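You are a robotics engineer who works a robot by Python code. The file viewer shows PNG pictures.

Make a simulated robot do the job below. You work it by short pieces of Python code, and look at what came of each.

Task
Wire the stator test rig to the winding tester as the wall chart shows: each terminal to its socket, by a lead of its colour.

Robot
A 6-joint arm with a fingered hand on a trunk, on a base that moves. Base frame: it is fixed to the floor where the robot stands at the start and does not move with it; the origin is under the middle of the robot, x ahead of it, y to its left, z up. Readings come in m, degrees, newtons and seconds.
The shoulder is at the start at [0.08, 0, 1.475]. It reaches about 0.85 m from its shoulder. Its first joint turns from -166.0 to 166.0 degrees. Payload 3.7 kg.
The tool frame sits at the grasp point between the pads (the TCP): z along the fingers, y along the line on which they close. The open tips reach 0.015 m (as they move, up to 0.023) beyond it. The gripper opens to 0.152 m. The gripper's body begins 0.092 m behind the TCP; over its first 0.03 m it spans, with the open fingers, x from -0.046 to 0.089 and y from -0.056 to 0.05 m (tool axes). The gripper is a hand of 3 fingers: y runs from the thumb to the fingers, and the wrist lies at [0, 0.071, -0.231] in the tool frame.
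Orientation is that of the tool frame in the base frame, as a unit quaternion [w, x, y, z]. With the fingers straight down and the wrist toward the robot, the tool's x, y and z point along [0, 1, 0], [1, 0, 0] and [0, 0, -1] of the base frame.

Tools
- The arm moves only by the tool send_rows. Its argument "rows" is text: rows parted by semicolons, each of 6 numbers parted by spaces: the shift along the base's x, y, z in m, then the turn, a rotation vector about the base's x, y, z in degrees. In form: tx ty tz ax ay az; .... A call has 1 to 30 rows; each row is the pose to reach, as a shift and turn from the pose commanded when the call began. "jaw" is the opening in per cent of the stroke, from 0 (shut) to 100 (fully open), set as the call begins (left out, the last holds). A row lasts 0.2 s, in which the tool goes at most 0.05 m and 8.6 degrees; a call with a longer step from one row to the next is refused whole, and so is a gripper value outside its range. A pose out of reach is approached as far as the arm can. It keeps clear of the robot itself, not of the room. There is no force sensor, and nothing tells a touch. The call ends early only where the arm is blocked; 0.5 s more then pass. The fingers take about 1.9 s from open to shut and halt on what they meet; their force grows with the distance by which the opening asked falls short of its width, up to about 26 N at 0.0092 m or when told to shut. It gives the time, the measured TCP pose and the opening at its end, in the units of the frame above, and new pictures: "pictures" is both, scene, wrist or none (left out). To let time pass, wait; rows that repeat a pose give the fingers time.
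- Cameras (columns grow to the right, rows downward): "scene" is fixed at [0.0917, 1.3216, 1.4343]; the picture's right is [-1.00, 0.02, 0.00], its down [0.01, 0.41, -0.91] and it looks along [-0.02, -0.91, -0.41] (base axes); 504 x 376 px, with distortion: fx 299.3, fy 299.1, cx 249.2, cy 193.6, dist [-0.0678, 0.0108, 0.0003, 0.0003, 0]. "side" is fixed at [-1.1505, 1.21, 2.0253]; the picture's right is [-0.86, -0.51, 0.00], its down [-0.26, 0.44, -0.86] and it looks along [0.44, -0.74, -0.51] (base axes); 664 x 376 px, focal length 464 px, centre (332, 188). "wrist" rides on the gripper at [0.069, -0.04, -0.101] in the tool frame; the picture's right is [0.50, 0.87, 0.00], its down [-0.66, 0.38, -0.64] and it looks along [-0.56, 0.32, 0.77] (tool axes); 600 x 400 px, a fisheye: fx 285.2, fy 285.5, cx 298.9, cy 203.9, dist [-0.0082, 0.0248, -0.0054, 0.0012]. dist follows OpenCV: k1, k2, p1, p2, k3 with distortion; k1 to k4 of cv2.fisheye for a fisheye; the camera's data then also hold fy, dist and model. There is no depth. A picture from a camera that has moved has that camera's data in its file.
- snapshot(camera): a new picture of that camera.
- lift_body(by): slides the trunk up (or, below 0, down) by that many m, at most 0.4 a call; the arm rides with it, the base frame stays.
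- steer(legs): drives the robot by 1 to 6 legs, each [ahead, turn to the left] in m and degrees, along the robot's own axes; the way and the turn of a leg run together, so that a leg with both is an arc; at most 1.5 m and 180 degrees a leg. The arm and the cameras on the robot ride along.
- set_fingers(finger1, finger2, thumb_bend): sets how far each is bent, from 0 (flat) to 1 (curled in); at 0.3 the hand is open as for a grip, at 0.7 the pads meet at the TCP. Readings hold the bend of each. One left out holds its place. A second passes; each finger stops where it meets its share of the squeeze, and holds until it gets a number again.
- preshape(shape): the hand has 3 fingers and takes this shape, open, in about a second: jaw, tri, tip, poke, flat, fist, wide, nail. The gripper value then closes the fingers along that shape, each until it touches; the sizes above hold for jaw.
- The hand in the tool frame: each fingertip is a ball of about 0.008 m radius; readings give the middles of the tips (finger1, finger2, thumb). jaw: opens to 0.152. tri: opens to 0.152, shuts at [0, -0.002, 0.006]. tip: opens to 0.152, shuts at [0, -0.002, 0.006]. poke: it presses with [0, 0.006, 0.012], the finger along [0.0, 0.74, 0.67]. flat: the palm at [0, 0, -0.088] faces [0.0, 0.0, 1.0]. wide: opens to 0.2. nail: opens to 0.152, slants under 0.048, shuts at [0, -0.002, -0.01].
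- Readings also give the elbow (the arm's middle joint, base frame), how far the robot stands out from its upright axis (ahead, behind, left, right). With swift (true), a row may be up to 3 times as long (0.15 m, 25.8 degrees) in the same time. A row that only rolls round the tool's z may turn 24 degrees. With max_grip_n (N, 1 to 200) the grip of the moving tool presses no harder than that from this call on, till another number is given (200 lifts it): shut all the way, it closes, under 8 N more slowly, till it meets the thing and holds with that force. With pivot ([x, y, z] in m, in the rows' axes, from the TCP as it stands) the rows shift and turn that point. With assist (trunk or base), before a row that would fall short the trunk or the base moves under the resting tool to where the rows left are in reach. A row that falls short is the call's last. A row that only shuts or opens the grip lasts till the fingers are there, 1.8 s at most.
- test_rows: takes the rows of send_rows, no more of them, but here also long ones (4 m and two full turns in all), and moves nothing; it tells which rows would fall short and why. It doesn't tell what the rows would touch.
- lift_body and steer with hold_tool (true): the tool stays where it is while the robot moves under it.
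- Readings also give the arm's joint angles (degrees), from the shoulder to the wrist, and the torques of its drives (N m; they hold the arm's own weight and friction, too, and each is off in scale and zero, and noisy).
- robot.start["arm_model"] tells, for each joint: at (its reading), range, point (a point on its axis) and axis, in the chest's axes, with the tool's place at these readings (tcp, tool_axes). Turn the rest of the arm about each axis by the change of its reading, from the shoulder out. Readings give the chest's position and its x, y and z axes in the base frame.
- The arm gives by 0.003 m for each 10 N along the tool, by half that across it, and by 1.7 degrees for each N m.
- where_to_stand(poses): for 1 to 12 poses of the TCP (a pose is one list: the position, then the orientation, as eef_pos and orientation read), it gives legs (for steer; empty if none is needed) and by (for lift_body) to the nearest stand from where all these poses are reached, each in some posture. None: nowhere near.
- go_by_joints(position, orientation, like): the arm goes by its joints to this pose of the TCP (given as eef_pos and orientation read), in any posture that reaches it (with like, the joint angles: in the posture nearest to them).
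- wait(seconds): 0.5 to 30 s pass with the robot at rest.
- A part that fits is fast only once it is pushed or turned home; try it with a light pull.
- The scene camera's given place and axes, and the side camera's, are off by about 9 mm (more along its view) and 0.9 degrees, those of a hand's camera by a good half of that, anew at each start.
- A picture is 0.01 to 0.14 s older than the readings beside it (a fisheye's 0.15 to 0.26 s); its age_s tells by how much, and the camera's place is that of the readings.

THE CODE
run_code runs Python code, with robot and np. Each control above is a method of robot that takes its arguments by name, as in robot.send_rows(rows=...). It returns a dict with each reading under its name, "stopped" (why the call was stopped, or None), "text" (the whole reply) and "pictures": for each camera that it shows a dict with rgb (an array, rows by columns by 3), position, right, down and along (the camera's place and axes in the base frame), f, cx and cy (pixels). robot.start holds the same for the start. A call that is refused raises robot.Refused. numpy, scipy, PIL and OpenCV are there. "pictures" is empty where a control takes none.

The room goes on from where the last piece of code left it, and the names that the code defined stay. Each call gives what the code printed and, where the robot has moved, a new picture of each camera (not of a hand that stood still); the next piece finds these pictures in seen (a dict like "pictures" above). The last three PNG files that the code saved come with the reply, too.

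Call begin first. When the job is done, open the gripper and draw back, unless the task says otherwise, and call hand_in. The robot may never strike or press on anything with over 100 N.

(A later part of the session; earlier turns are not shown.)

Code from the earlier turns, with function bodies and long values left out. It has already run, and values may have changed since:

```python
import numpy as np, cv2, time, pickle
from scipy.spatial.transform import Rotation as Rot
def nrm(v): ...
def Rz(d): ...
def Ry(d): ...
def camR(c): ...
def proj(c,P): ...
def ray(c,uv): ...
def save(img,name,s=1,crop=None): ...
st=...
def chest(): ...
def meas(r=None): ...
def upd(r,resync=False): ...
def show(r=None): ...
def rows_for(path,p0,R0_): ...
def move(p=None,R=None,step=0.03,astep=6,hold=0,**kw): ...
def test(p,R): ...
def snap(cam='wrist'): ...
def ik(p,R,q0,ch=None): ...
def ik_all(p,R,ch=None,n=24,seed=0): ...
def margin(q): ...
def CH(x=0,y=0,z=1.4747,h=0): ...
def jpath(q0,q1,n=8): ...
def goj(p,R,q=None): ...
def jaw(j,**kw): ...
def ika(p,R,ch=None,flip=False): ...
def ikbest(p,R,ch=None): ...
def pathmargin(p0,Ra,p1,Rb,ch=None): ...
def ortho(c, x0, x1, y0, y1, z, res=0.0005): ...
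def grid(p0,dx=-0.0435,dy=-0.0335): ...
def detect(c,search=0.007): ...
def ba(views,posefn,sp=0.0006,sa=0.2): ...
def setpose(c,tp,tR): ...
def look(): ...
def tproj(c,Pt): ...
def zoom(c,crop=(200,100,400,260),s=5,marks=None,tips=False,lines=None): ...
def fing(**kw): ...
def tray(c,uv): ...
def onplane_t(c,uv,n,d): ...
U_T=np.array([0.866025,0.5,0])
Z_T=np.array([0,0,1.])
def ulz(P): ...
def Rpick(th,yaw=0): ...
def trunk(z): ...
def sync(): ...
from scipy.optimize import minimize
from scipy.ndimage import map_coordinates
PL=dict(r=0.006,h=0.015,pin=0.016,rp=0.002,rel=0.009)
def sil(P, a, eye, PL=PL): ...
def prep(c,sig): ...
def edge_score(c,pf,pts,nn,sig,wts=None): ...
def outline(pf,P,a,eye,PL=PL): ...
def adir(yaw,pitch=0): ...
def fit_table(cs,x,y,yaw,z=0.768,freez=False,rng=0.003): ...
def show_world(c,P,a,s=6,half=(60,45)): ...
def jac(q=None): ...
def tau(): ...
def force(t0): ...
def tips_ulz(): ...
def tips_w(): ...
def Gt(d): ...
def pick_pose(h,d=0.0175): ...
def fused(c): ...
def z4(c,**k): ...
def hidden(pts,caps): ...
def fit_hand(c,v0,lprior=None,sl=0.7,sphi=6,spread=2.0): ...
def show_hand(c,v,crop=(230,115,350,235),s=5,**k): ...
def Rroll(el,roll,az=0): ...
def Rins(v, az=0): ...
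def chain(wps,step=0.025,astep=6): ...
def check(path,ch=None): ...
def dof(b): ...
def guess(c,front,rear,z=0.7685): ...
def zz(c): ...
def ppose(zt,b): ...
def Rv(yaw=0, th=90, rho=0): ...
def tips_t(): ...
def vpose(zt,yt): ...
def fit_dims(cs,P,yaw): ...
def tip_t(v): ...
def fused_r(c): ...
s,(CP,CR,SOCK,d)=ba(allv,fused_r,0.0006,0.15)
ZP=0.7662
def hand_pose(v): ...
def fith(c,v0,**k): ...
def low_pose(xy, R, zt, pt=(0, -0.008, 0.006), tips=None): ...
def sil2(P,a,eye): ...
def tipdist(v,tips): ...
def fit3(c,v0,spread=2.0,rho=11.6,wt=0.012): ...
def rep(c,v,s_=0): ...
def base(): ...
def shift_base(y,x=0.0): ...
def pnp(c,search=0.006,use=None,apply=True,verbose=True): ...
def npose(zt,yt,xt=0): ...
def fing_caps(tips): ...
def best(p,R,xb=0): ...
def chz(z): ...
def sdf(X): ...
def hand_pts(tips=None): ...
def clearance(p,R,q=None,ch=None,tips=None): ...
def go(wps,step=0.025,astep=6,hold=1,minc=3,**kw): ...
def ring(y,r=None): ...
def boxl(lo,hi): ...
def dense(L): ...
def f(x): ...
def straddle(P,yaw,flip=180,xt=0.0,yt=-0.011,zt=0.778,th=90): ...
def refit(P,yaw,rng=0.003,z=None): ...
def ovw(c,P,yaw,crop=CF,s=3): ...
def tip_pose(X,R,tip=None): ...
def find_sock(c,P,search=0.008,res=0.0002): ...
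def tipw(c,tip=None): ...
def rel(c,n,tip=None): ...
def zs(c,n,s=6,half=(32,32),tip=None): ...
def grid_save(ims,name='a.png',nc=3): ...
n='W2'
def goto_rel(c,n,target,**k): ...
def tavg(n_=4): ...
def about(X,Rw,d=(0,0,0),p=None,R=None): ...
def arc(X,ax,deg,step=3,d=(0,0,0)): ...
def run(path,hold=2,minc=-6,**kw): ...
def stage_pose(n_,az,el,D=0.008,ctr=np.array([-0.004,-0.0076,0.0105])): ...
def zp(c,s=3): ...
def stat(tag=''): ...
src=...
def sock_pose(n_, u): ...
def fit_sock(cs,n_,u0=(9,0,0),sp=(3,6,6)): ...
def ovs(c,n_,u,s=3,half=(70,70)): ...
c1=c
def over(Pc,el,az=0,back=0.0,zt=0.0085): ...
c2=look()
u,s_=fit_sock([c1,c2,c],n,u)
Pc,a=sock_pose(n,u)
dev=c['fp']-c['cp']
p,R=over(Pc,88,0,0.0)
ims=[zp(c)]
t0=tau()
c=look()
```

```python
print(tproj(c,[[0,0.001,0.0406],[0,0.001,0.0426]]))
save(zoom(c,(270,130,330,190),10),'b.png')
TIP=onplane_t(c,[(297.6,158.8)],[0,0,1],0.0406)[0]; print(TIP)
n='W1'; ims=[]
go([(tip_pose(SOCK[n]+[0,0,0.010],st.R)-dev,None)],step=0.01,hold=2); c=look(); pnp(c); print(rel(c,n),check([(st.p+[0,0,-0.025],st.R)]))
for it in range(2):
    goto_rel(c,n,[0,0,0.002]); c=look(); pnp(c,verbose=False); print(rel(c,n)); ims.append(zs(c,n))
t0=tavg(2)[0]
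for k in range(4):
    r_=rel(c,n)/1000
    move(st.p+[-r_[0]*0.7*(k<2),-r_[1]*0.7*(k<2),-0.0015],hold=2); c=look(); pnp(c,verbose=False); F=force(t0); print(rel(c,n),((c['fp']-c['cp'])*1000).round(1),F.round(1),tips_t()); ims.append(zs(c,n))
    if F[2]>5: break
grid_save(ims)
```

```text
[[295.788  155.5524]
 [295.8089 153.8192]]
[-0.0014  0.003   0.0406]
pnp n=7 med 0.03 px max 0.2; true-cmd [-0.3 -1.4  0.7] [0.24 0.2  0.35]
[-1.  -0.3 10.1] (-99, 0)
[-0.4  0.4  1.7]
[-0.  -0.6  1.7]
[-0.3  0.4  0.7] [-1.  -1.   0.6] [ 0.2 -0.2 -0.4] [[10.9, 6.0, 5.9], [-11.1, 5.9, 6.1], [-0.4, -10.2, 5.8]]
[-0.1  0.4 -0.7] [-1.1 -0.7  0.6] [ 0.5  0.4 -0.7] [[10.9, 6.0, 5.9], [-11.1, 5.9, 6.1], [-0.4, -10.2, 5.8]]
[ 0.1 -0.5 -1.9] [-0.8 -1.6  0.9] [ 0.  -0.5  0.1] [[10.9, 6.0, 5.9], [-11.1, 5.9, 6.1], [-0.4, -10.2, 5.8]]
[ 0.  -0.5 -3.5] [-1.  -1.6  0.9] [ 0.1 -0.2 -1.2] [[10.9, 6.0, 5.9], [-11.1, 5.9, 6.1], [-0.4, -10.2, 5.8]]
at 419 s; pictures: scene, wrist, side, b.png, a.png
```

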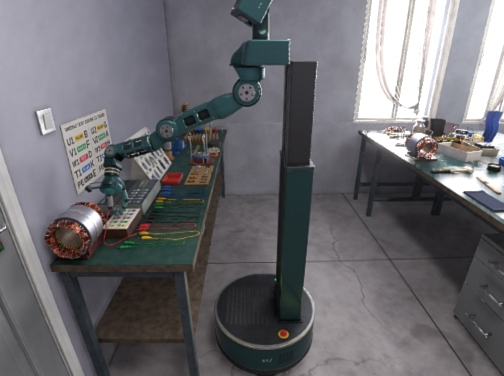

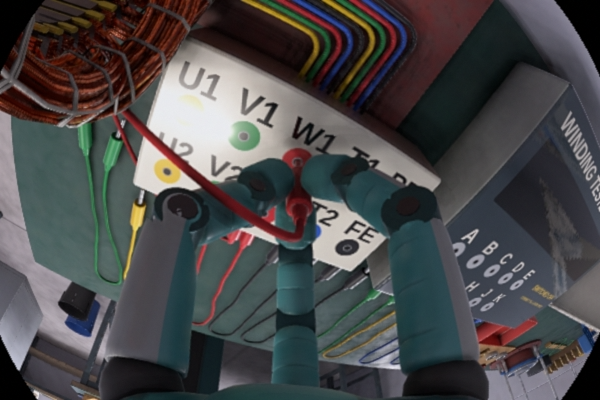

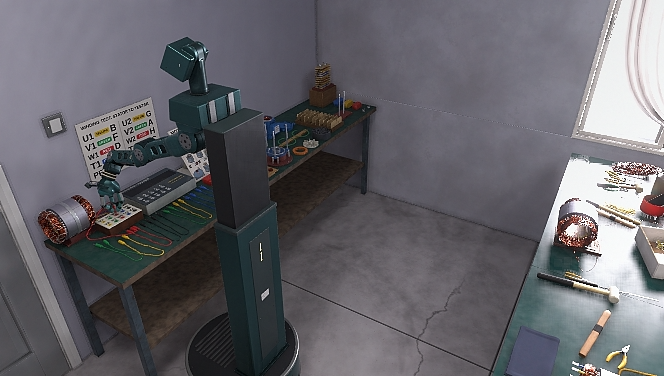

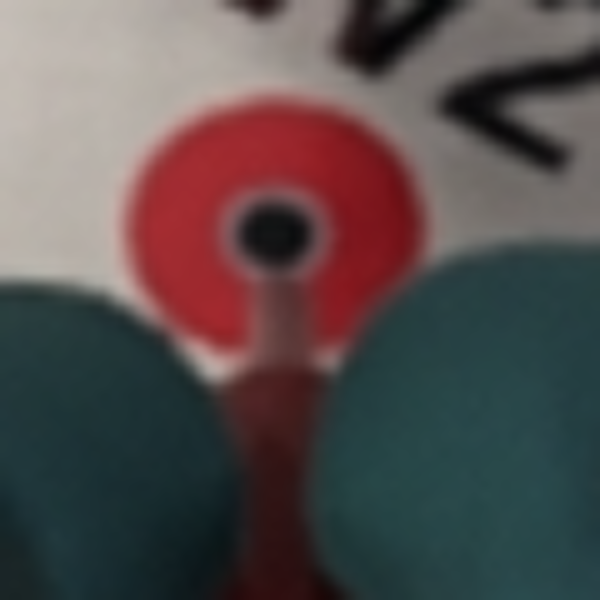

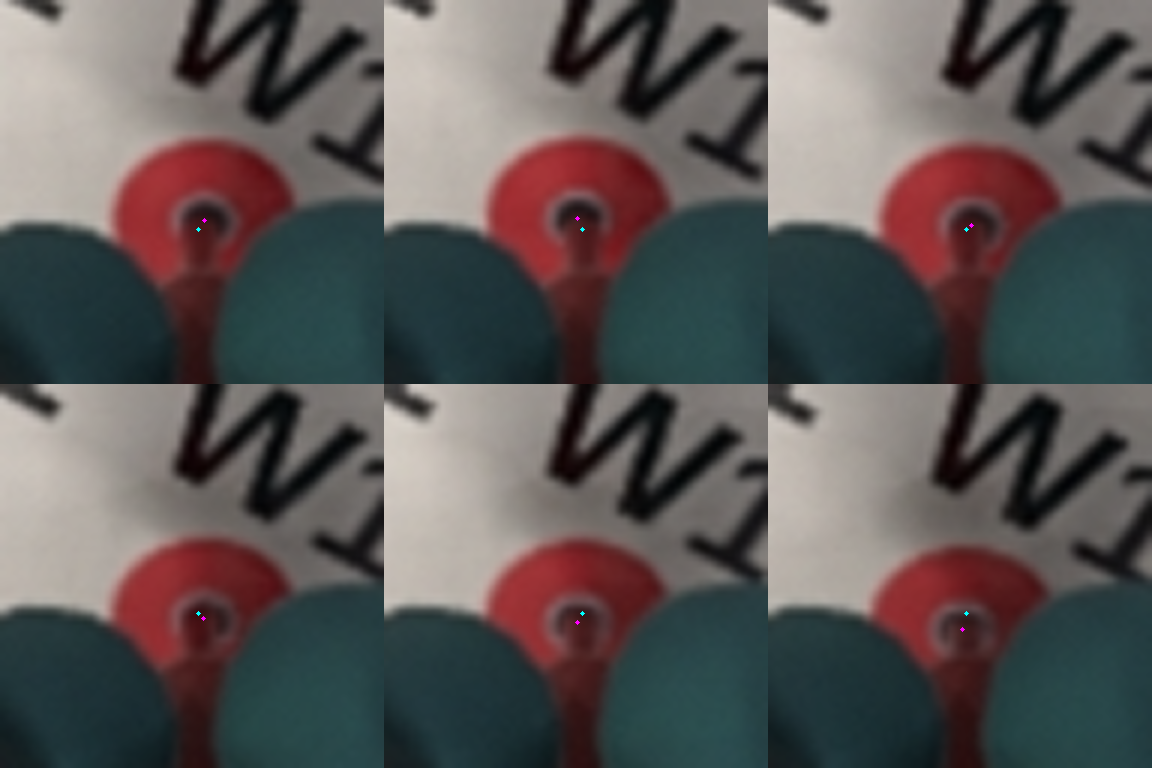

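```python
move(st.p+[0,0,0.015],step=0.004); R=st.R.copy(); trunk(1.23); move(R=R,hold=1)
c=look(); pnp(c); print(rel(c,n),check([(st.p+[0,0,-0.035],st.R)]),clearance(st.p+[0,0,-0.03],st.R,ikbest(st.p+[0,0,-0.03],st.R)[0]))
jaw(0,max_grip_n=16)
for it in range(2):
    goto_rel(c,n,[0,0,0.002]); c=look(); pnp(c,verbose=False); print(rel(c,n))
ims=[zs(c,n,s=4,half=(48,48))]; t0=tavg(2)[0]
for k in range(9):
    r_=rel(c,n)/1000
    move(st.p+[-r_[0]*0.7*(k<1),-r_[1]*0.7*(k<1),-0.002],hold=2); c=look(); pnp(c,verbose=False); F=force(t0); print(rel(c,n),((c['fp']-c['cp'])*1000).round(1),F.round(1),tips_t())
    if k%2==0: ims.append(zs(c,n,s=4,half=(48,48)))
    if F[2]>9: break
grid_save(ims)
```

```text
pnp n=7 med 0.07 px max 0.3; true-cmd [ 0.3 -0.6  0.9] [-0.05  0.12  0.08]
[ 0.9  0.2 11.1] (19, 0) (27.2, 'dj1', 'box')
[ 0.6 -0.3  1.9]
[-0.2 -0.1  1.7]
[-0.1 -0.1 -0.3] [ 0.4 -0.8  0.4] [-0.1 -0.1  0.8] [[10.2, 6.2, 6.3], [-11.1, 5.9, 6.1], [-0.5, -9.1, 6.2]]
[-0.1  0.  -1.5] [ 0.4 -0.7  1.3] [-0.4 -0.1  0.4] [[10.2, 6.2, 6.3], [-11.1, 5.9, 6.1], [-0.5, -9.1, 6.2]]
[-0.1 -0.1 -4. ] [ 0.3 -0.8  0.8] [ 0.  -0.4  1.8] [[10.2, 6.2, 6.3], [-11.1, 5.9, 6.1], [-0.5, -9.1, 6.2]]
[ 0.1 -0.  -5.2] [ 0.5 -0.7  1.6] [0.6 0.3 1.9] [[10.2, 6.2, 6.3], [-11.1, 5.9, 6.1], [-0.5, -9.1, 6.2]]
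[ 0.2 -0.  -6.6] [ 0.5 -0.7  2.2] [0.1 0.1 3.4] [[10.2, 6.2, 6.3], [-10.6, 5.5, 6.6], [-0.5, -9.1, 6.2]]
[ 0.2  0.  -7.5] [ 0.5 -0.6  3.3] [0.5 0.3 4.6] [[10.2, 6.2, 6.3], [-10.6, 5.5, 6.6], [-0.5, -9.1, 6.2]]
[ -0.1   0.1 -10.4] [ 0.2 -0.6  2.4] [-0.   0.4  2.7] [[10.2, 6.2, 6.3], [-10.6, 5.5, 6.6], [-0.5, -9.1, 6.2]]
[  0.1  -0.2 -12.1] [ 0.4 -0.9  2.6] [ 0.1 -0.8  4.6] [[10.2, 6.2, 6.3], [-10.6, 5.5, 6.6], [-0.5, -9.1, 6.2]]
[  0.   -0.6 -13.1] [ 0.3 -1.3  3.7] [0.2 0.8 6.1] [[10.2, 6.2, 6.3], [-10.6, 5.5, 6.6], [0.1, -7.6, 6.4]]
at 432 s; pictures: scene, wrist, side, a.png
```

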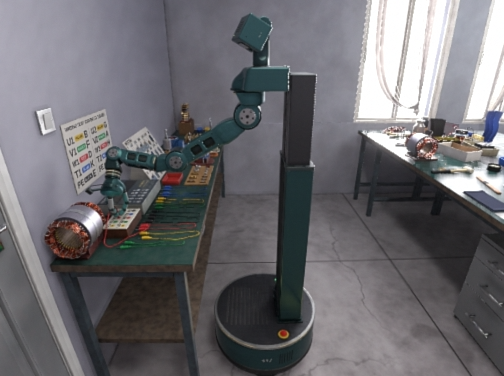

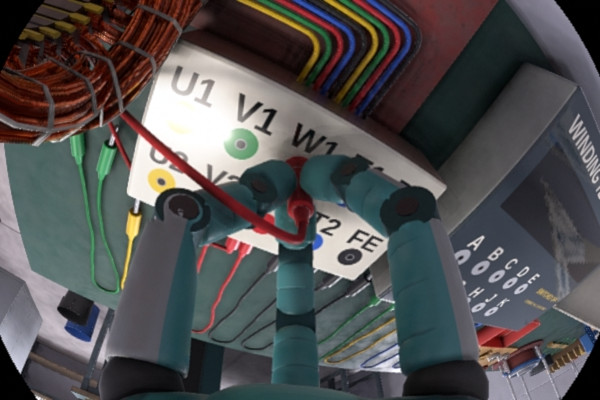

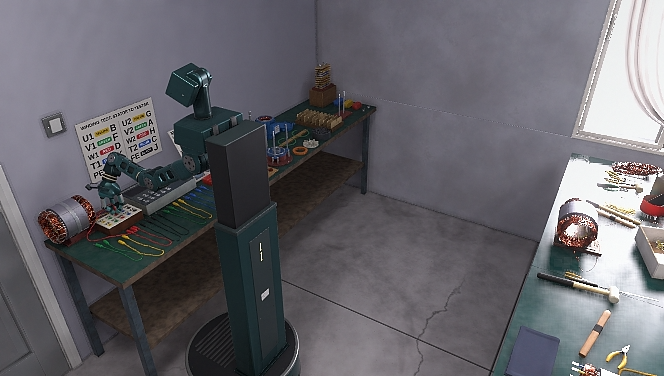

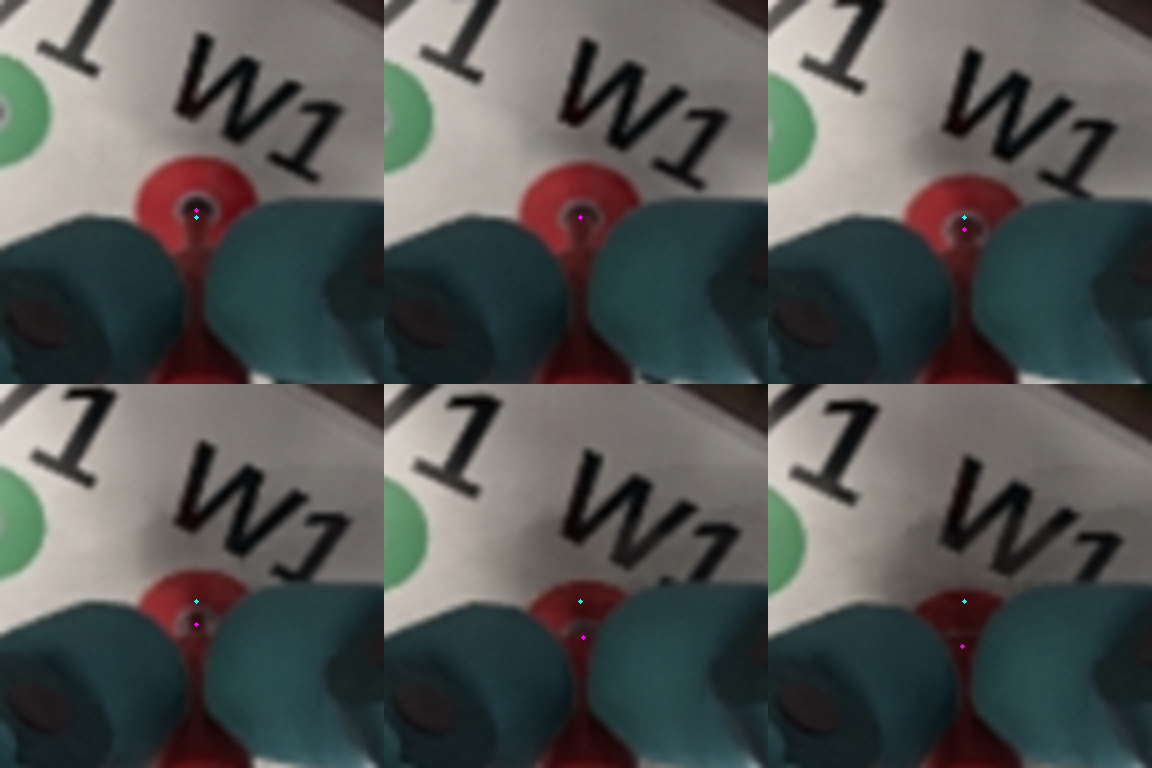

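```python
ims=[zp(c)]
for k in range(8):
    move(st.p+[0,0,-0.0015],hold=2); c=look(); pnp(c,verbose=False); F=force(t0); print(rel(c,n),((c['fp']-c['cp'])*1000).round(1),F.round(1),tips_t())
    if F[2]>13: break
ims.append(zp(c))
move(st.p+[0,0,(c['fp']-c['cp'])[2]-0.001],hold=2); c=look(); pnp(c,verbose=False); print('relaxed',rel(c,n),force(t0).round(1)); ims.append(zp(c))
grid_save(ims)
```

```text
[  0.2  -0.3 -13.4] [ 0.4 -1.   4.9] [-1.   0.4  7.8] [[10.2, 6.2, 6.3], [-10.6, 5.5, 6.6], [0.1, -7.6, 6.4]]
[  0.4  -0.1 -14.1] [ 0.7 -0.8  5.7] [-0.4  0.5  8.8] [[10.2, 6.2, 6.3], [-10.6, 5.5, 6.6], [0.1, -7.6, 6.4]]
deviation 0.0061 0.7
t: 434.4
eef_pos: [0.6428, 0.1939, 0.8356]
orientation: [0.004, 1.0, -0.001, 0.022]
gripper_width: 0.0051
shape: tip
bend: [0.68, 0.68, 0.69]
fingertips: [[0.0102, 0.0062, 0.0063], [-0.0106, 0.0055, 0.0066], [0.0001, -0.0076, 0.0064]]
joint angles: [0.7, 52.2, 0.0, 48.4, 40.0, -96.9, 94.4]
joint torques: [-0.55, 12.83, -0.86, 2.74, -0.19, 0.3, -0.15]
elbow: [0.3716, 0.1299, 1.0519]
joints allow a turn about the tool's z of: [70.0, -20.0]
trunk travel left (down, up): [-0.591, 0.249]
robot x, y, heading: [-0.0042, 0.1388, -0.5]
stands out: [0.733, 0.268, 0.304, 0.304]
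chest position: [-0.0024, 0.1364, 1.2339]
chest axes: [[1.0, -0.0081, 0.0016], [0.0081, 1.0, 0.0002], [-0.0016, -0.0001, 1.0]]
Traceback (most recent call last):
  File "code68", line 4, in <module>
    move(st.p+[0,0,-0.0015],hold=2); c=look(); pnp(c,verbose=False); F=force(t0); print(rel(c,n),((c['fp']-c['cp'])*1000).round(1),F.round(1),tips_t())
    ~~~~^^^^^^^^^^^^^^^^^^^^^^^^^^^
RuntimeError: fell short
at 434 s; pictures: scene, wrist, side
```

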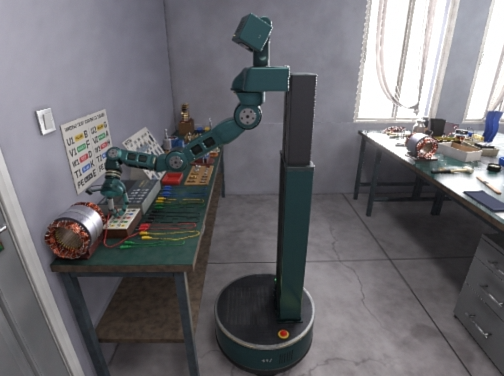

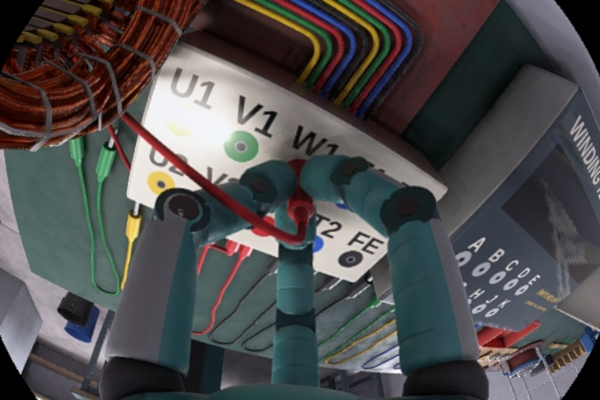

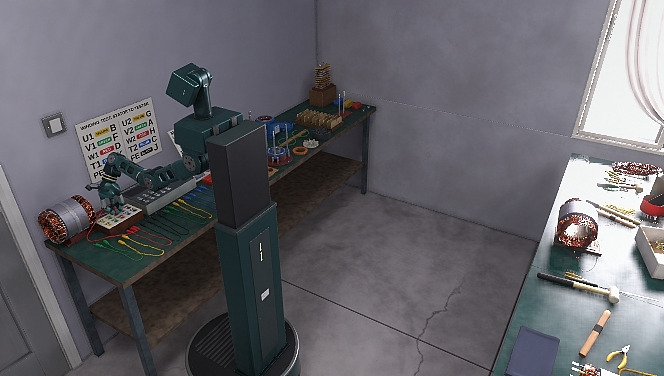

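```python
src=r'''
TOL=[0.006,3]
def send_path(path,tol=None,**kw):
    r=None; tol=tol or TOL
    for i in range(0,len(path),30):
        ch=path[i:i+30]
        r=robot.send_rows(rows=rows_for(ch,st.p,st.R),**kw)
        st.p,st.R=ch[-1][0].copy(),ch[-1][1].copy()
        upd(r)
        pm,Rm=meas(r)
        e=np.linalg.norm(pm-st.p); ea=np.degrees(np.linalg.norm(Rot.from_matrix(Rm@st.R.T).as_rotvec()))
        if r.get('stopped') or e>tol[0] or ea>tol[1]:
            print('deviation %.4f %.1f'%(e,ea),r.get('stopped')); show(); raise RuntimeError('fell short')
    return r
PUSH=dict(tol=[0.02,5])
'''
open('h27.py','w').write(src); exec(src)
c=look(); pnp(c,verbose=False); print(rel(c,n),((c['fp']-c['cp'])*1000).round(1),force(t0).round(1))
for k in range(6):
    move(st.p+[0,0,-0.0015],hold=2,**PUSH); c=look(); pnp(c,verbose=False); F=force(t0); print(rel(c,n),((c['fp']-c['cp'])*1000).round(1),F.round(1),tips_t())
    if F[2]>15: break
ims.append(zp(c))
move(st.p+[0,0,(c['fp']-c['cp'])[2]-0.001],hold=2,**PUSH); c=look(); pnp(c,verbose=False); print('relaxed',rel(c,n),force(t0).round(1)); ims.append(zp(c))
grid_save(ims)
```

```text
[  0.5  -0.  -14.6] [ 0.8 -0.8  6.6] [-1.  -0.2 10.2]
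[  0.3   0.1 -15.1] [ 0.5 -0.6  7.7] [-1.1  0.1 12.1] [[10.2, 6.2, 6.3], [-10.6, 5.5, 6.6], [0.1, -7.6, 6.4]]
[ -0.2  -0.1 -17.5] [-0.  -0.8  6.8] [-0.3 -0.   9.8] [[10.2, 6.2, 6.3], [-10.6, 5.5, 6.6], [0.1, -7.6, 6.4]]
[  0.2  -0.  -19.2] [ 0.4 -0.7  6.6] [-1.   0.5  9.8] [[10.2, 6.2, 6.3], [-10.6, 5.5, 6.6], [0.1, -7.6, 6.4]]
[  0.3   0.  -19.3] [ 0.5 -0.7  7.9] [-1.  -0.4 11.3] [[10.2, 6.2, 6.3], [-10.6, 5.5, 6.6], [0.1, -7.6, 6.4]]
[  0.4   0.  -19.5] [ 0.5 -0.7  9.3] [-2.  -0.1 13.8] [[10.2, 6.2, 6.3], [-10.6, 5.5, 6.6], [0.1, -7.6, 6.4]]
[  0.4   0.  -19.8] [ 0.5 -0.7 10.5] [-2.2 -0.5 17. ] [[10.2, 6.2, 6.3], [-10.6, 5.5, 6.6], [0.0, -7.8, 4.6]]
relaxed [ -0.2  -0.1 -18.9] [-0.3 -0.5  4.7]
at 440 s; pictures: scene, wrist, side, a.png
```

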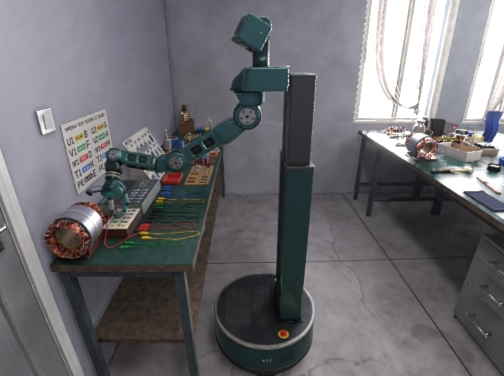

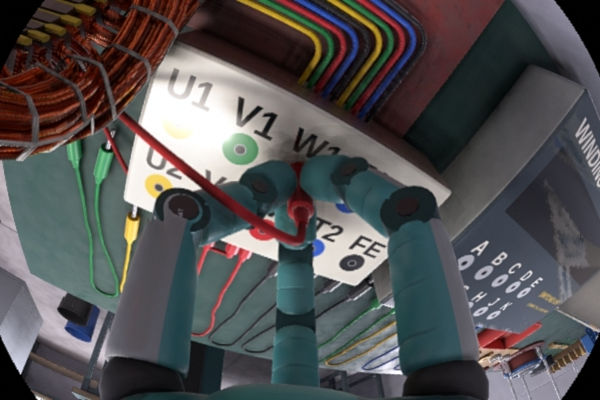

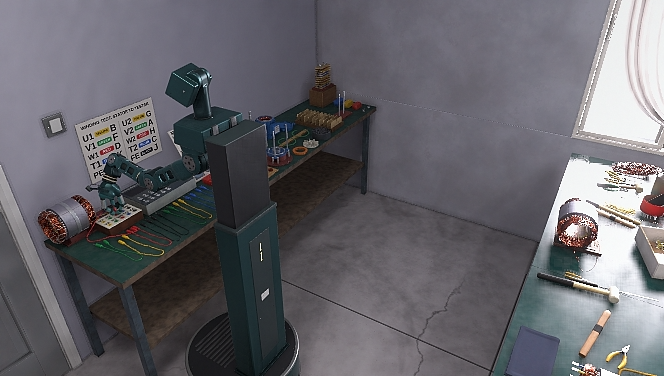

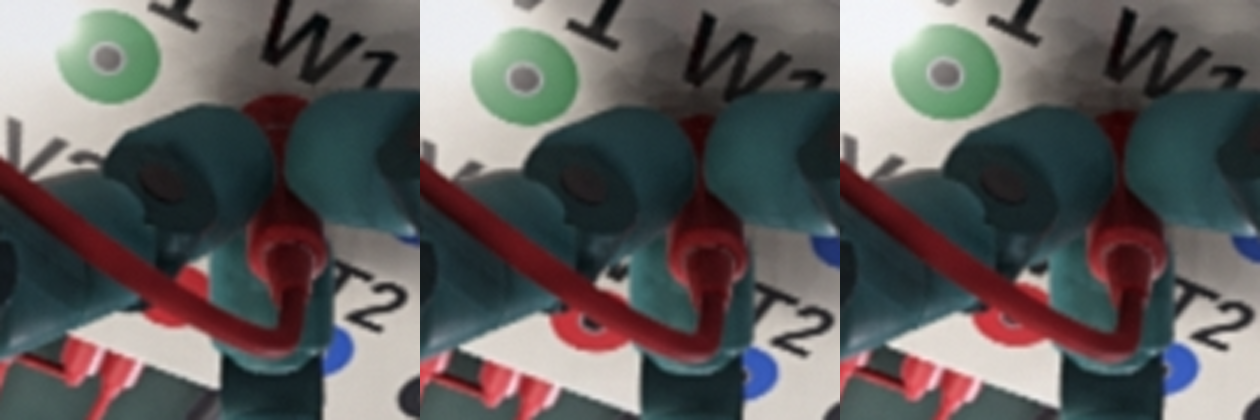

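```python
for k in range(3):
    move(st.p+[0,0,0.0018],hold=2,**PUSH); c=look(); pnp(c,verbose=False); print('pull',rel(c,n),force(t0).round(1))
move(st.p+[0,0,-0.0054-0.005],step=0.003,hold=2,**PUSH); c=look(); pnp(c,verbose=False); print('push',rel(c,n),force(t0).round(1))
move(st.p+[0,0,0.007],step=0.004,hold=1,**PUSH)
jaw(25); print(tips_t())
go([(st.p+[-0.004,0,0.03],None),(st.p+[-0.04,0,0.06],Rv(0,70))],step=0.01,astep=4); c=look(); pnp(c); c1=c
u,s_=fit_sock([c],n,(17,0,0)); print(u,s_)
go([([0.53,0.17,0.89],Rv(0,45))],step=0.02); c=look(); pnp(c)
u,s_=fit_sock([c,c1],n,(17,0,0)); print(u,s_)
save(c['rgb'],'a.png',2); save(np.hstack([ovs(c1,n,u),ovs(c,n,u)]),'b.png')
```

```text
pull [ -0.3  -0.1 -18.4] [1.  0.3 0.3]
pull [ -0.2  -0.  -17.6] [-0.5  0.7 -3.7]
pull [ -0.2   0.  -17.6] [-1.2  0.2 -6.4]
push [  0.3   0.1 -18.9] [-3.5 -0.3  8.3]
[[24.7, 14.0, 5.9], [-23.6, 13.5, 5.7], [0.0, -27.4, 5.8]]
pnp n=6 med 0.14 px max 0.2; true-cmd [ 1.9 -1.1 -2.5] [ 0.28 -0.29 -0.12]
[25.3997 -0.6644 -8.9698] 2.6737454106090355
pnp n=13 med 0.05 px max 0.1; true-cmd [-1.1 -1.2  0.9] [ 0.02 -0.18 -0.2 ]
[16.2721 -1.2285  0.052 ] 2.6516166317645395
at 449 s; pictures: scene, wrist, side, a.png, b.png
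```

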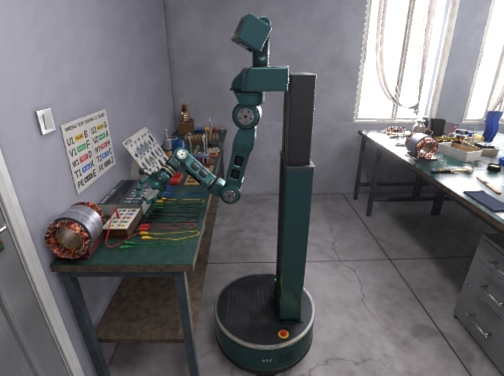

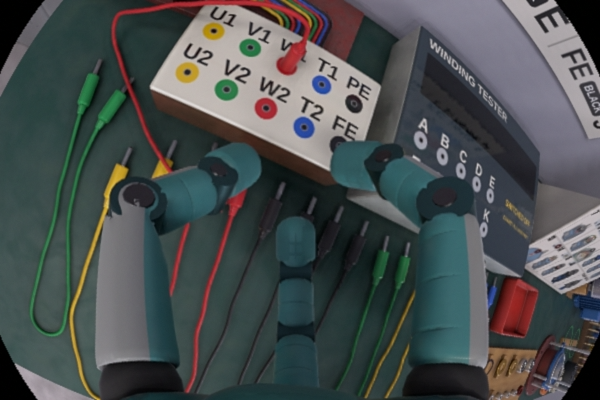

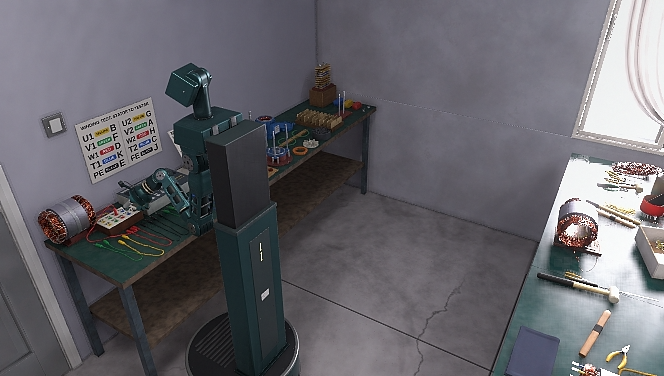

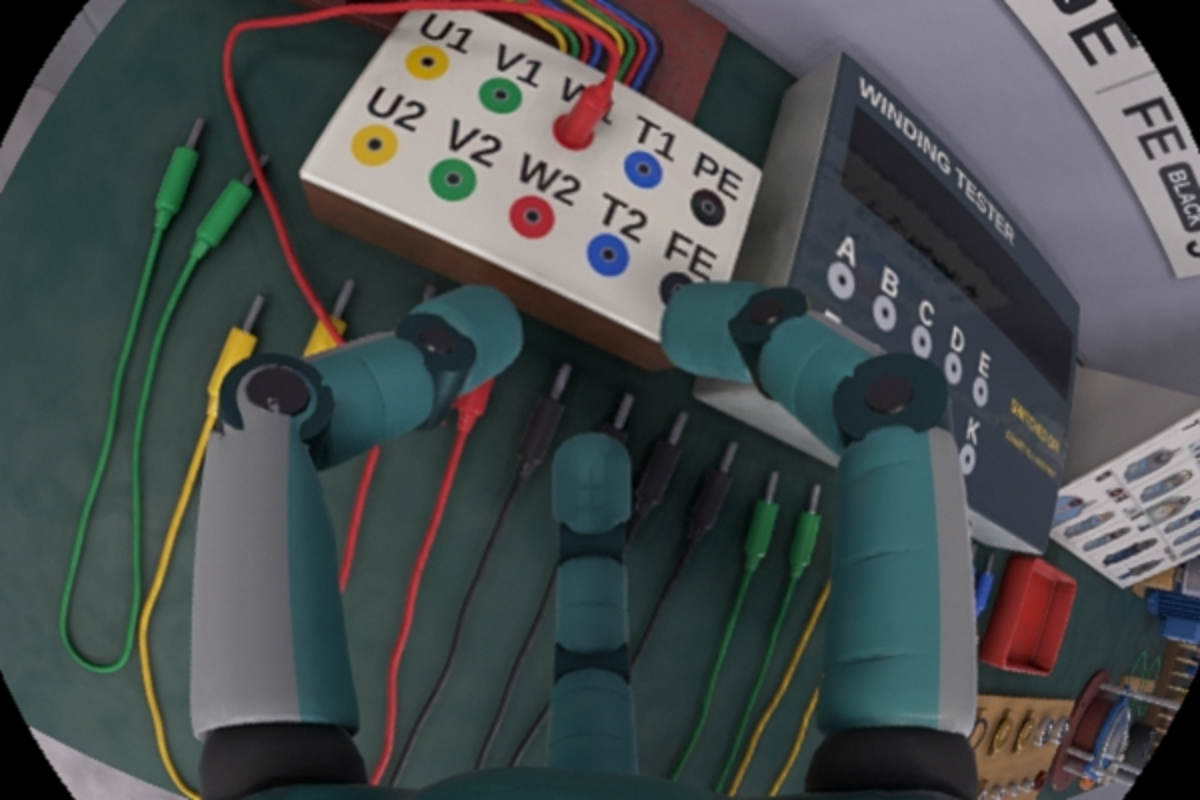

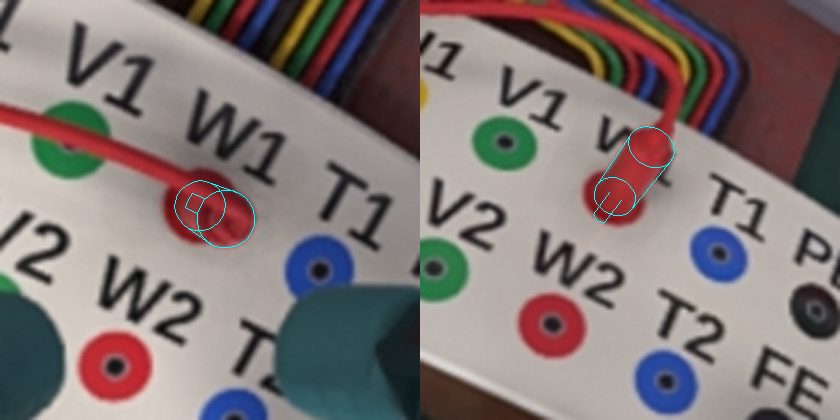

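```python
src=r'''
def to_flip(y,x=0.50):
    # from the Rv(0,el) family to the flipped family
    go([([x+0.02,y,0.89],Rv(0,25)),(None,Rv(0,25)@Rz(-60)),(None,Rv(0,25)@Rz(-120)),(None,Rv(0,25)@Rz(-175)),([x,y,0.87],Rv(0,60)@Rz(-180))],step=0.04,astep=8)
def Rf(yaw=0,th=90): return Rz(yaw)@Ry(-(90-th))@Rv(180,90)
'''
open('h28.py','w').write(src); exec(src)
trunk(1.33)
to_flip(0.19)
go([([0.50,0.20,0.83],Rf(0,80))],jaw=70); c=look(); pnp(c)
save(c['rgb'],'a.png',2); save(ortho(c,0.44,0.58,0.12,0.32,ZP,0.0002),'b.png')
```

```text
pnp n=9 med 0.04 px max 0.3; true-cmd [0.3 0.9 0.1] [ 0.19  0.5  -0.01]
at 460 s; pictures: scene, wrist, side, a.png, b.png
```

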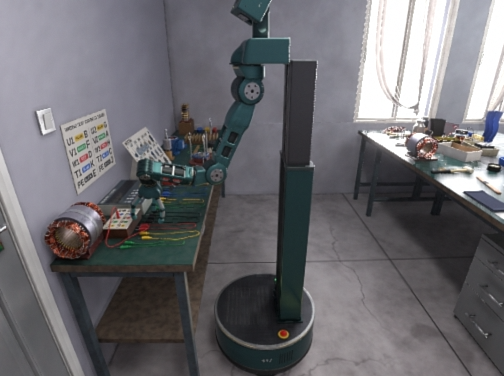

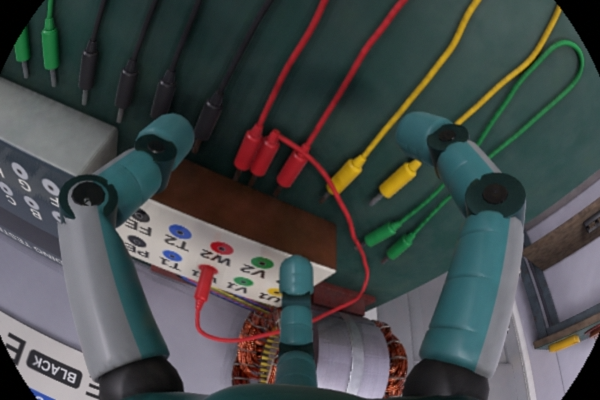

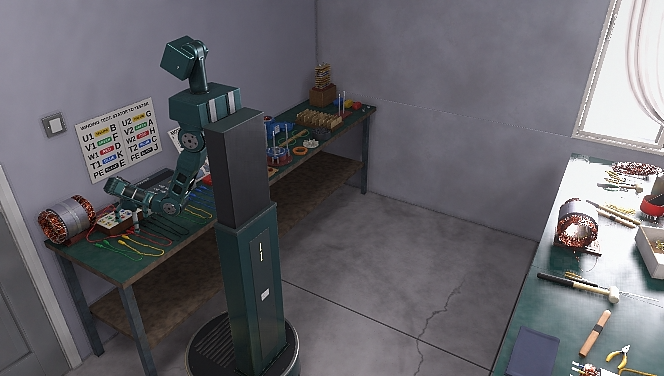

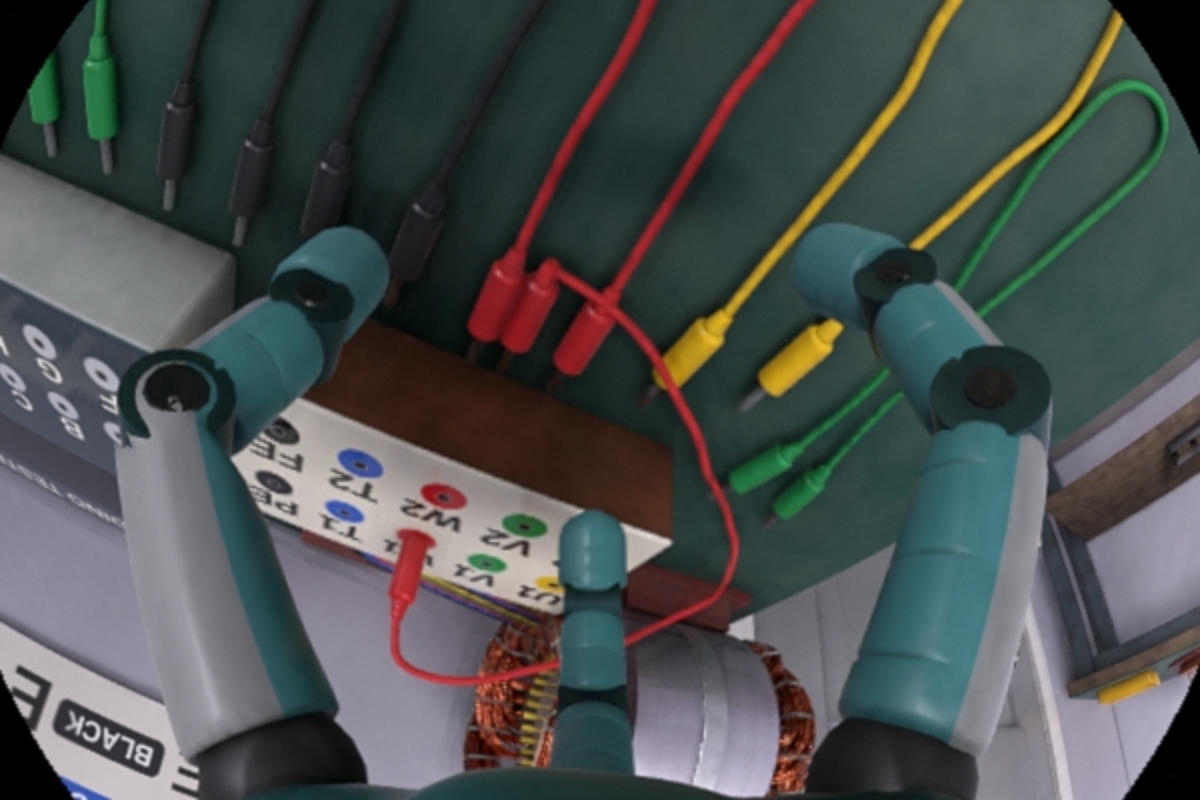

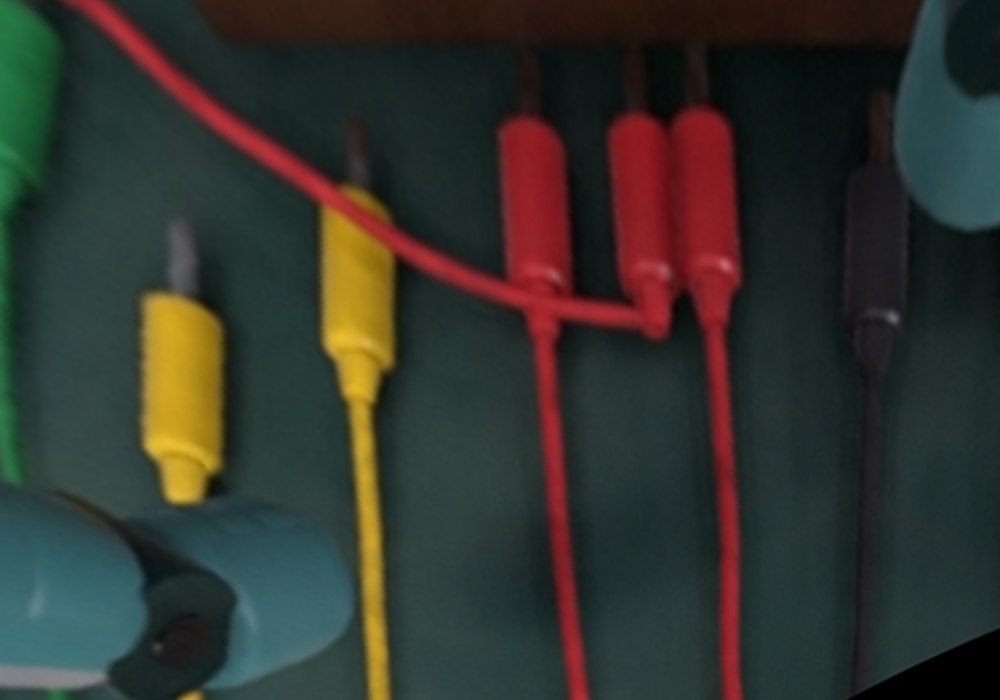

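```python
src=r'''
def cmask(c,col):
    im=c['rgb'].astype(np.float32); r,g,b=im[...,0],im[...,1],im[...,2]; s=r+g+b+30
    if col=='red': return (r-np.maximum(g,b)*1.0-np.abs(g-b))/s
    if col=='yellow': return (np.minimum(r,g*1.15)-b)/s
    if col=='green': return (g-np.maximum(r,b*1.15))/s*1.6
    if col=='blue': return (b-np.maximum(r,g))/s
    if col=='black': return np.clip(0.35-np.abs(g-r)/s*5-s/900,0,1)
def depth_of(c,uv,others,col,zr=(0.761,0.97)):
    d=ray(c,uv)[0]; T=np.arange(0.04,0.45,0.0005); X=c['position']+T[:,None]*d
    ok=(X[:,2]>zr[0])&(X[:,2]<zr[1]); X=X[ok]; s=np.ones(len(X))
    for o in others:
        m=cv2.GaussianBlur(cmask(o,col),(0,0),1.0); u=proj(o,X); s*=np.clip(map_coordinates(m,[u[:,1],u[:,0]],order=1),0,1)
    pk=[i for i in range(1,len(s)-1) if s[i]>=s[i-1] and s[i]>s[i+1] and s[i]>0.4*s.max() and s[i]>0]
    return [(X[i].round(4).tolist(),round(float(s[i]**(1/len(others))),2)) for i in sorted(pk,key=lambda i:-s[i])[:3]]
'''
open('h29.py','w').write(src); exec(src)
ca=c
go([([0.535,0.235,0.85],Rf(10,85))]); cb=look(); pnp(cb)
go([([0.50,0.29,0.84],Rf(0,70))]); cc=look(); pnp(cc)
for uv in ((290,142),(305,155),(318,166),(330,182),(345,208),(356,240),(366,275)):
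    print(uv,depth_of(ca,uv,[cb,cc],'red'))
save(np.hstack([cb['rgb'],cc['rgb']]),'a.png')
```

```text
pnp n=5 med 0.07 px max 0.1; true-cmd [0.4 0.1 0.6] [ 0.16  0.49 -0.07]
pnp n=5 med 0.07 px max 0.1; true-cmd [ 3.5 -4.1  1.4] [-0.04  1.26  0.61]
(290, 142) [([0.5176, 0.2011, 0.765], 0.36)]
(305, 155) [([0.5209, 0.2146, 0.7664], 0.4), ([0.5147, 0.2116, 0.7749], 0.4), ([0.5008, 0.2049, 0.794], 0.3)]
(318, 166) [([0.5228, 0.2264, 0.7685], 0.36), ([0.481, 0.202, 0.8245], 0.28)]
(330, 182) [([0.5297, 0.241, 0.7701], 0.38)]
(345, 208) [([0.5421, 0.2633, 0.775], 0.33)]
(356, 240) [([0.5713, 0.2973, 0.775], 0.33), ([0.5729, 0.2986, 0.7736], 0.33)]
(366, 275) [([0.6251, 0.3555, 0.7699], 0.28)]
at 462 s; pictures: scene, wrist, side, a.png
```

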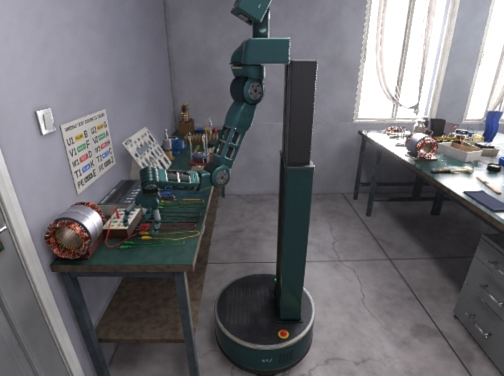

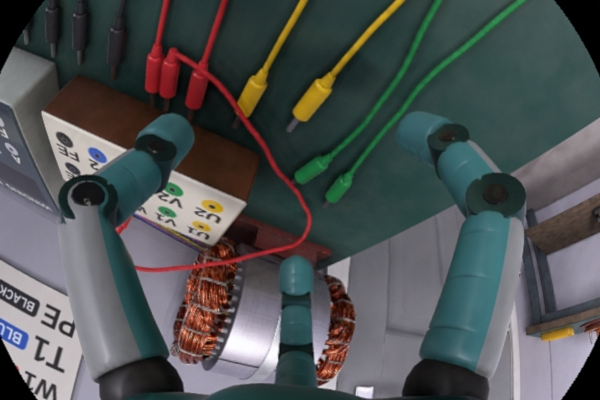

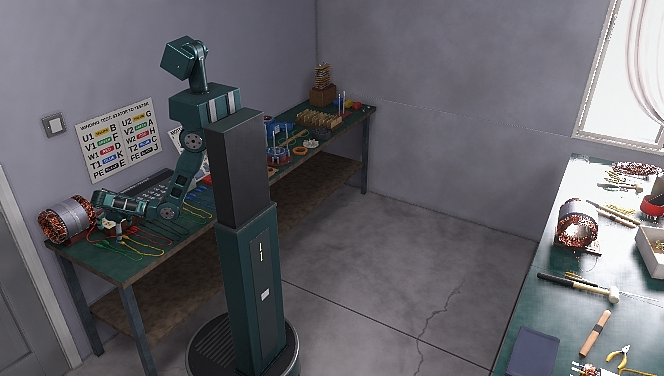

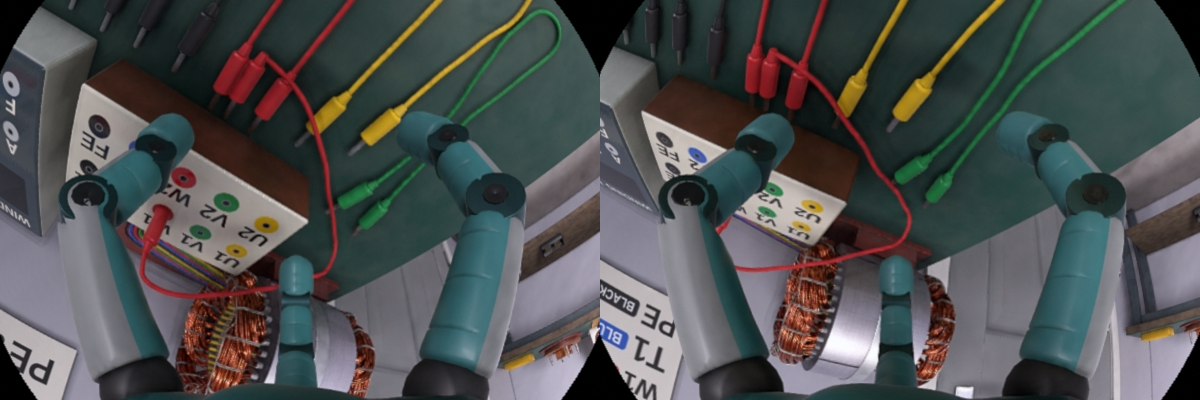

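```python
src=r'''
def look(wait=True):
    if wait: upd(robot.wait(seconds=0.5))
    c=snap(); c['q']=st.r['joint angles']; c['ch']=chest(); c['cp'],c['cR']=st.p.copy(),st.R.copy()
    c['pos0']=c['position'].copy(); c['R0']=camR(c); c['tips']=np.array(st.r['fingertips'])
    tp,tR=fused(c); setpose(c,tp,tR); return c
def setf(**kw):
    # set fingers and give them time to arrive
    fing(**kw)
    for k in range(2):
        b=dict(zip(('finger1','finger2','thumb_bend'),st.r['bend']))
        if max(abs(b[x]-kw[x]) for x in kw)>0.012: fing(**kw)
'''
open('h30.py','w').write(src); exec(src)
cc=look(); pnp(cc)
for uv in ((290,142),(305,155),(318,166),(324,173),(330,182),(345,208)):
    print(uv,depth_of(ca,uv,[cb,cc],'red')[:1])
C=np.array([0.522,0.229,0.773]); R=Rf(14,90)
jaw(20); setf(finger1=0.61,finger2=0.70,thumb_bend=0.70); print(tips_t())
p=np.array([C[0],C[1],0.786])-R@(0.011*U_T+0.006*Z_T); print(clearance(p-[0,0,0.016],R))
go([(p+[0,0,0.02],R),(p,R)],step=0.015); c=look(); pnp(c)
save(zoom(c,(190,100,400,280),4,marks=proj(c,[C])),'a.png')
```

```text
pnp n=4 med 0.05 px max 0.1; true-cmd [0.2 0.5 1.1] [0.21 0.43 0.1 ]
(290, 142) [([0.5174, 0.201, 0.7654], 0.36)]
(305, 155) [([0.5209, 0.2146, 0.7664], 0.4)]
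(318, 166) [([0.5225, 0.2262, 0.7689], 0.36)]
(324, 173) [([0.5247, 0.2326, 0.7701], 0.36)]
(330, 182) [([0.5294, 0.2408, 0.7704], 0.39)]
(345, 208) [([0.5421, 0.2633, 0.775], 0.33)]
[[21.8, 11.5, 5.5], [-8.3, 4.8, 5.8], [0.3, -7.9, 6.1]]
(1.1, 'kn1', 'box')
pnp n=6 med 0.06 px max 0.1; true-cmd [0.4 1.4 1.5] [ 0.23  0.14 -0.19]
at 469 s; pictures: scene, wrist, side, a.png
```

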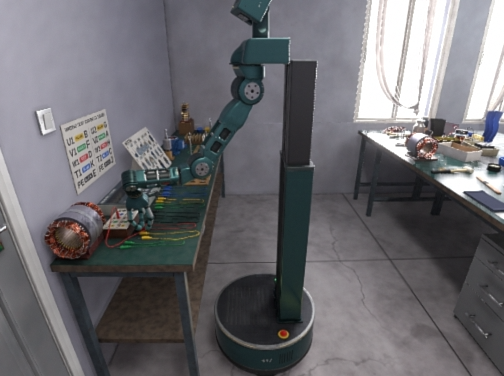

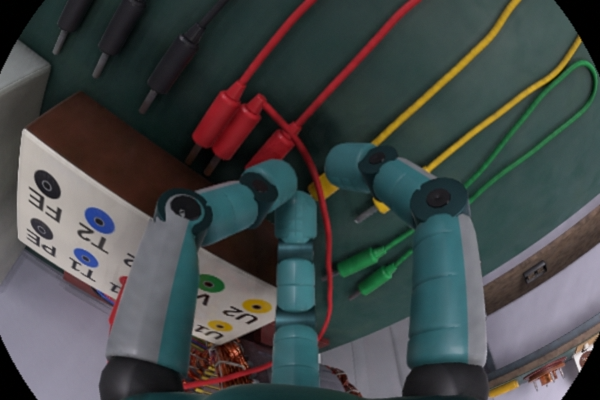

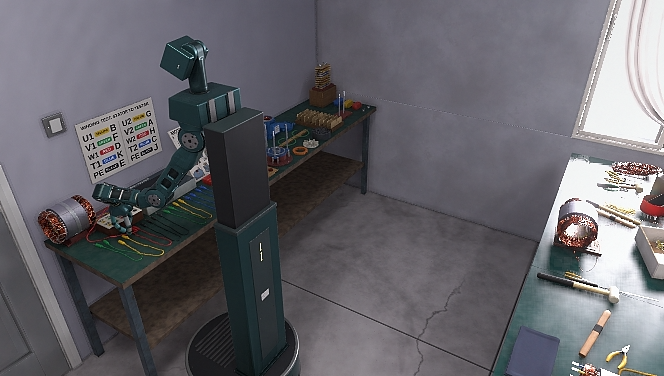

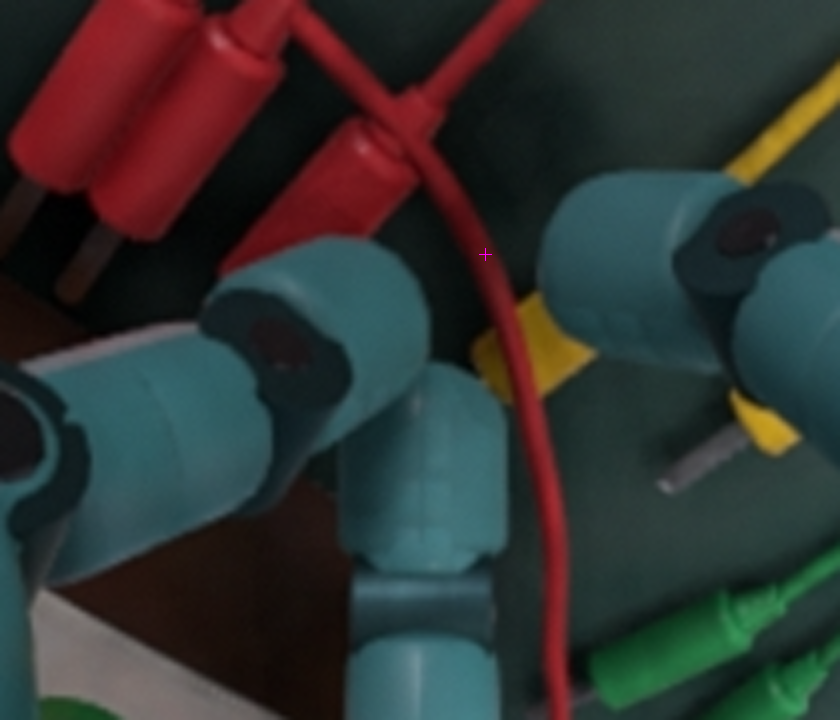

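```python
t0=tau(); ims=[]
for dz in (0.006,0.004,0.003,0.002,0.002,0.002,0.001):
    move(st.p-[0,0,dz],hold=2); F=force(t0); print(tips_w()[:,2],F.round(1))
    if F[2]>3.5: break
c=look(); ims.append(zoom(c,(190,100,400,280),2))
jaw(0,max_grip_n=10); upd(robot.wait(seconds=1)); print(tips_t()); c=look(); ims.append(zoom(c,(190,100,400,280),2))
move(st.p+[-0.006,-0.004,0.04],step=0.006,hold=1); c=look(); ims.append(zoom(c,(190,100,400,280),2))
grid_save(ims)
```

```text
[0.7816 0.7812 0.7809] [ 0.4  0.4 -0.1]
[0.7789 0.7785 0.7782] [-0.1  1.3  1.8]
[0.7777 0.7773 0.776 ] [-0.4  3.1  5.8]
[[6.8, 4.3, 6.3], [-4.6, 2.3, 9.0], [0.2, -3.5, 7.6]]
at 478 s; pictures: scene, wrist, side, a.png
```

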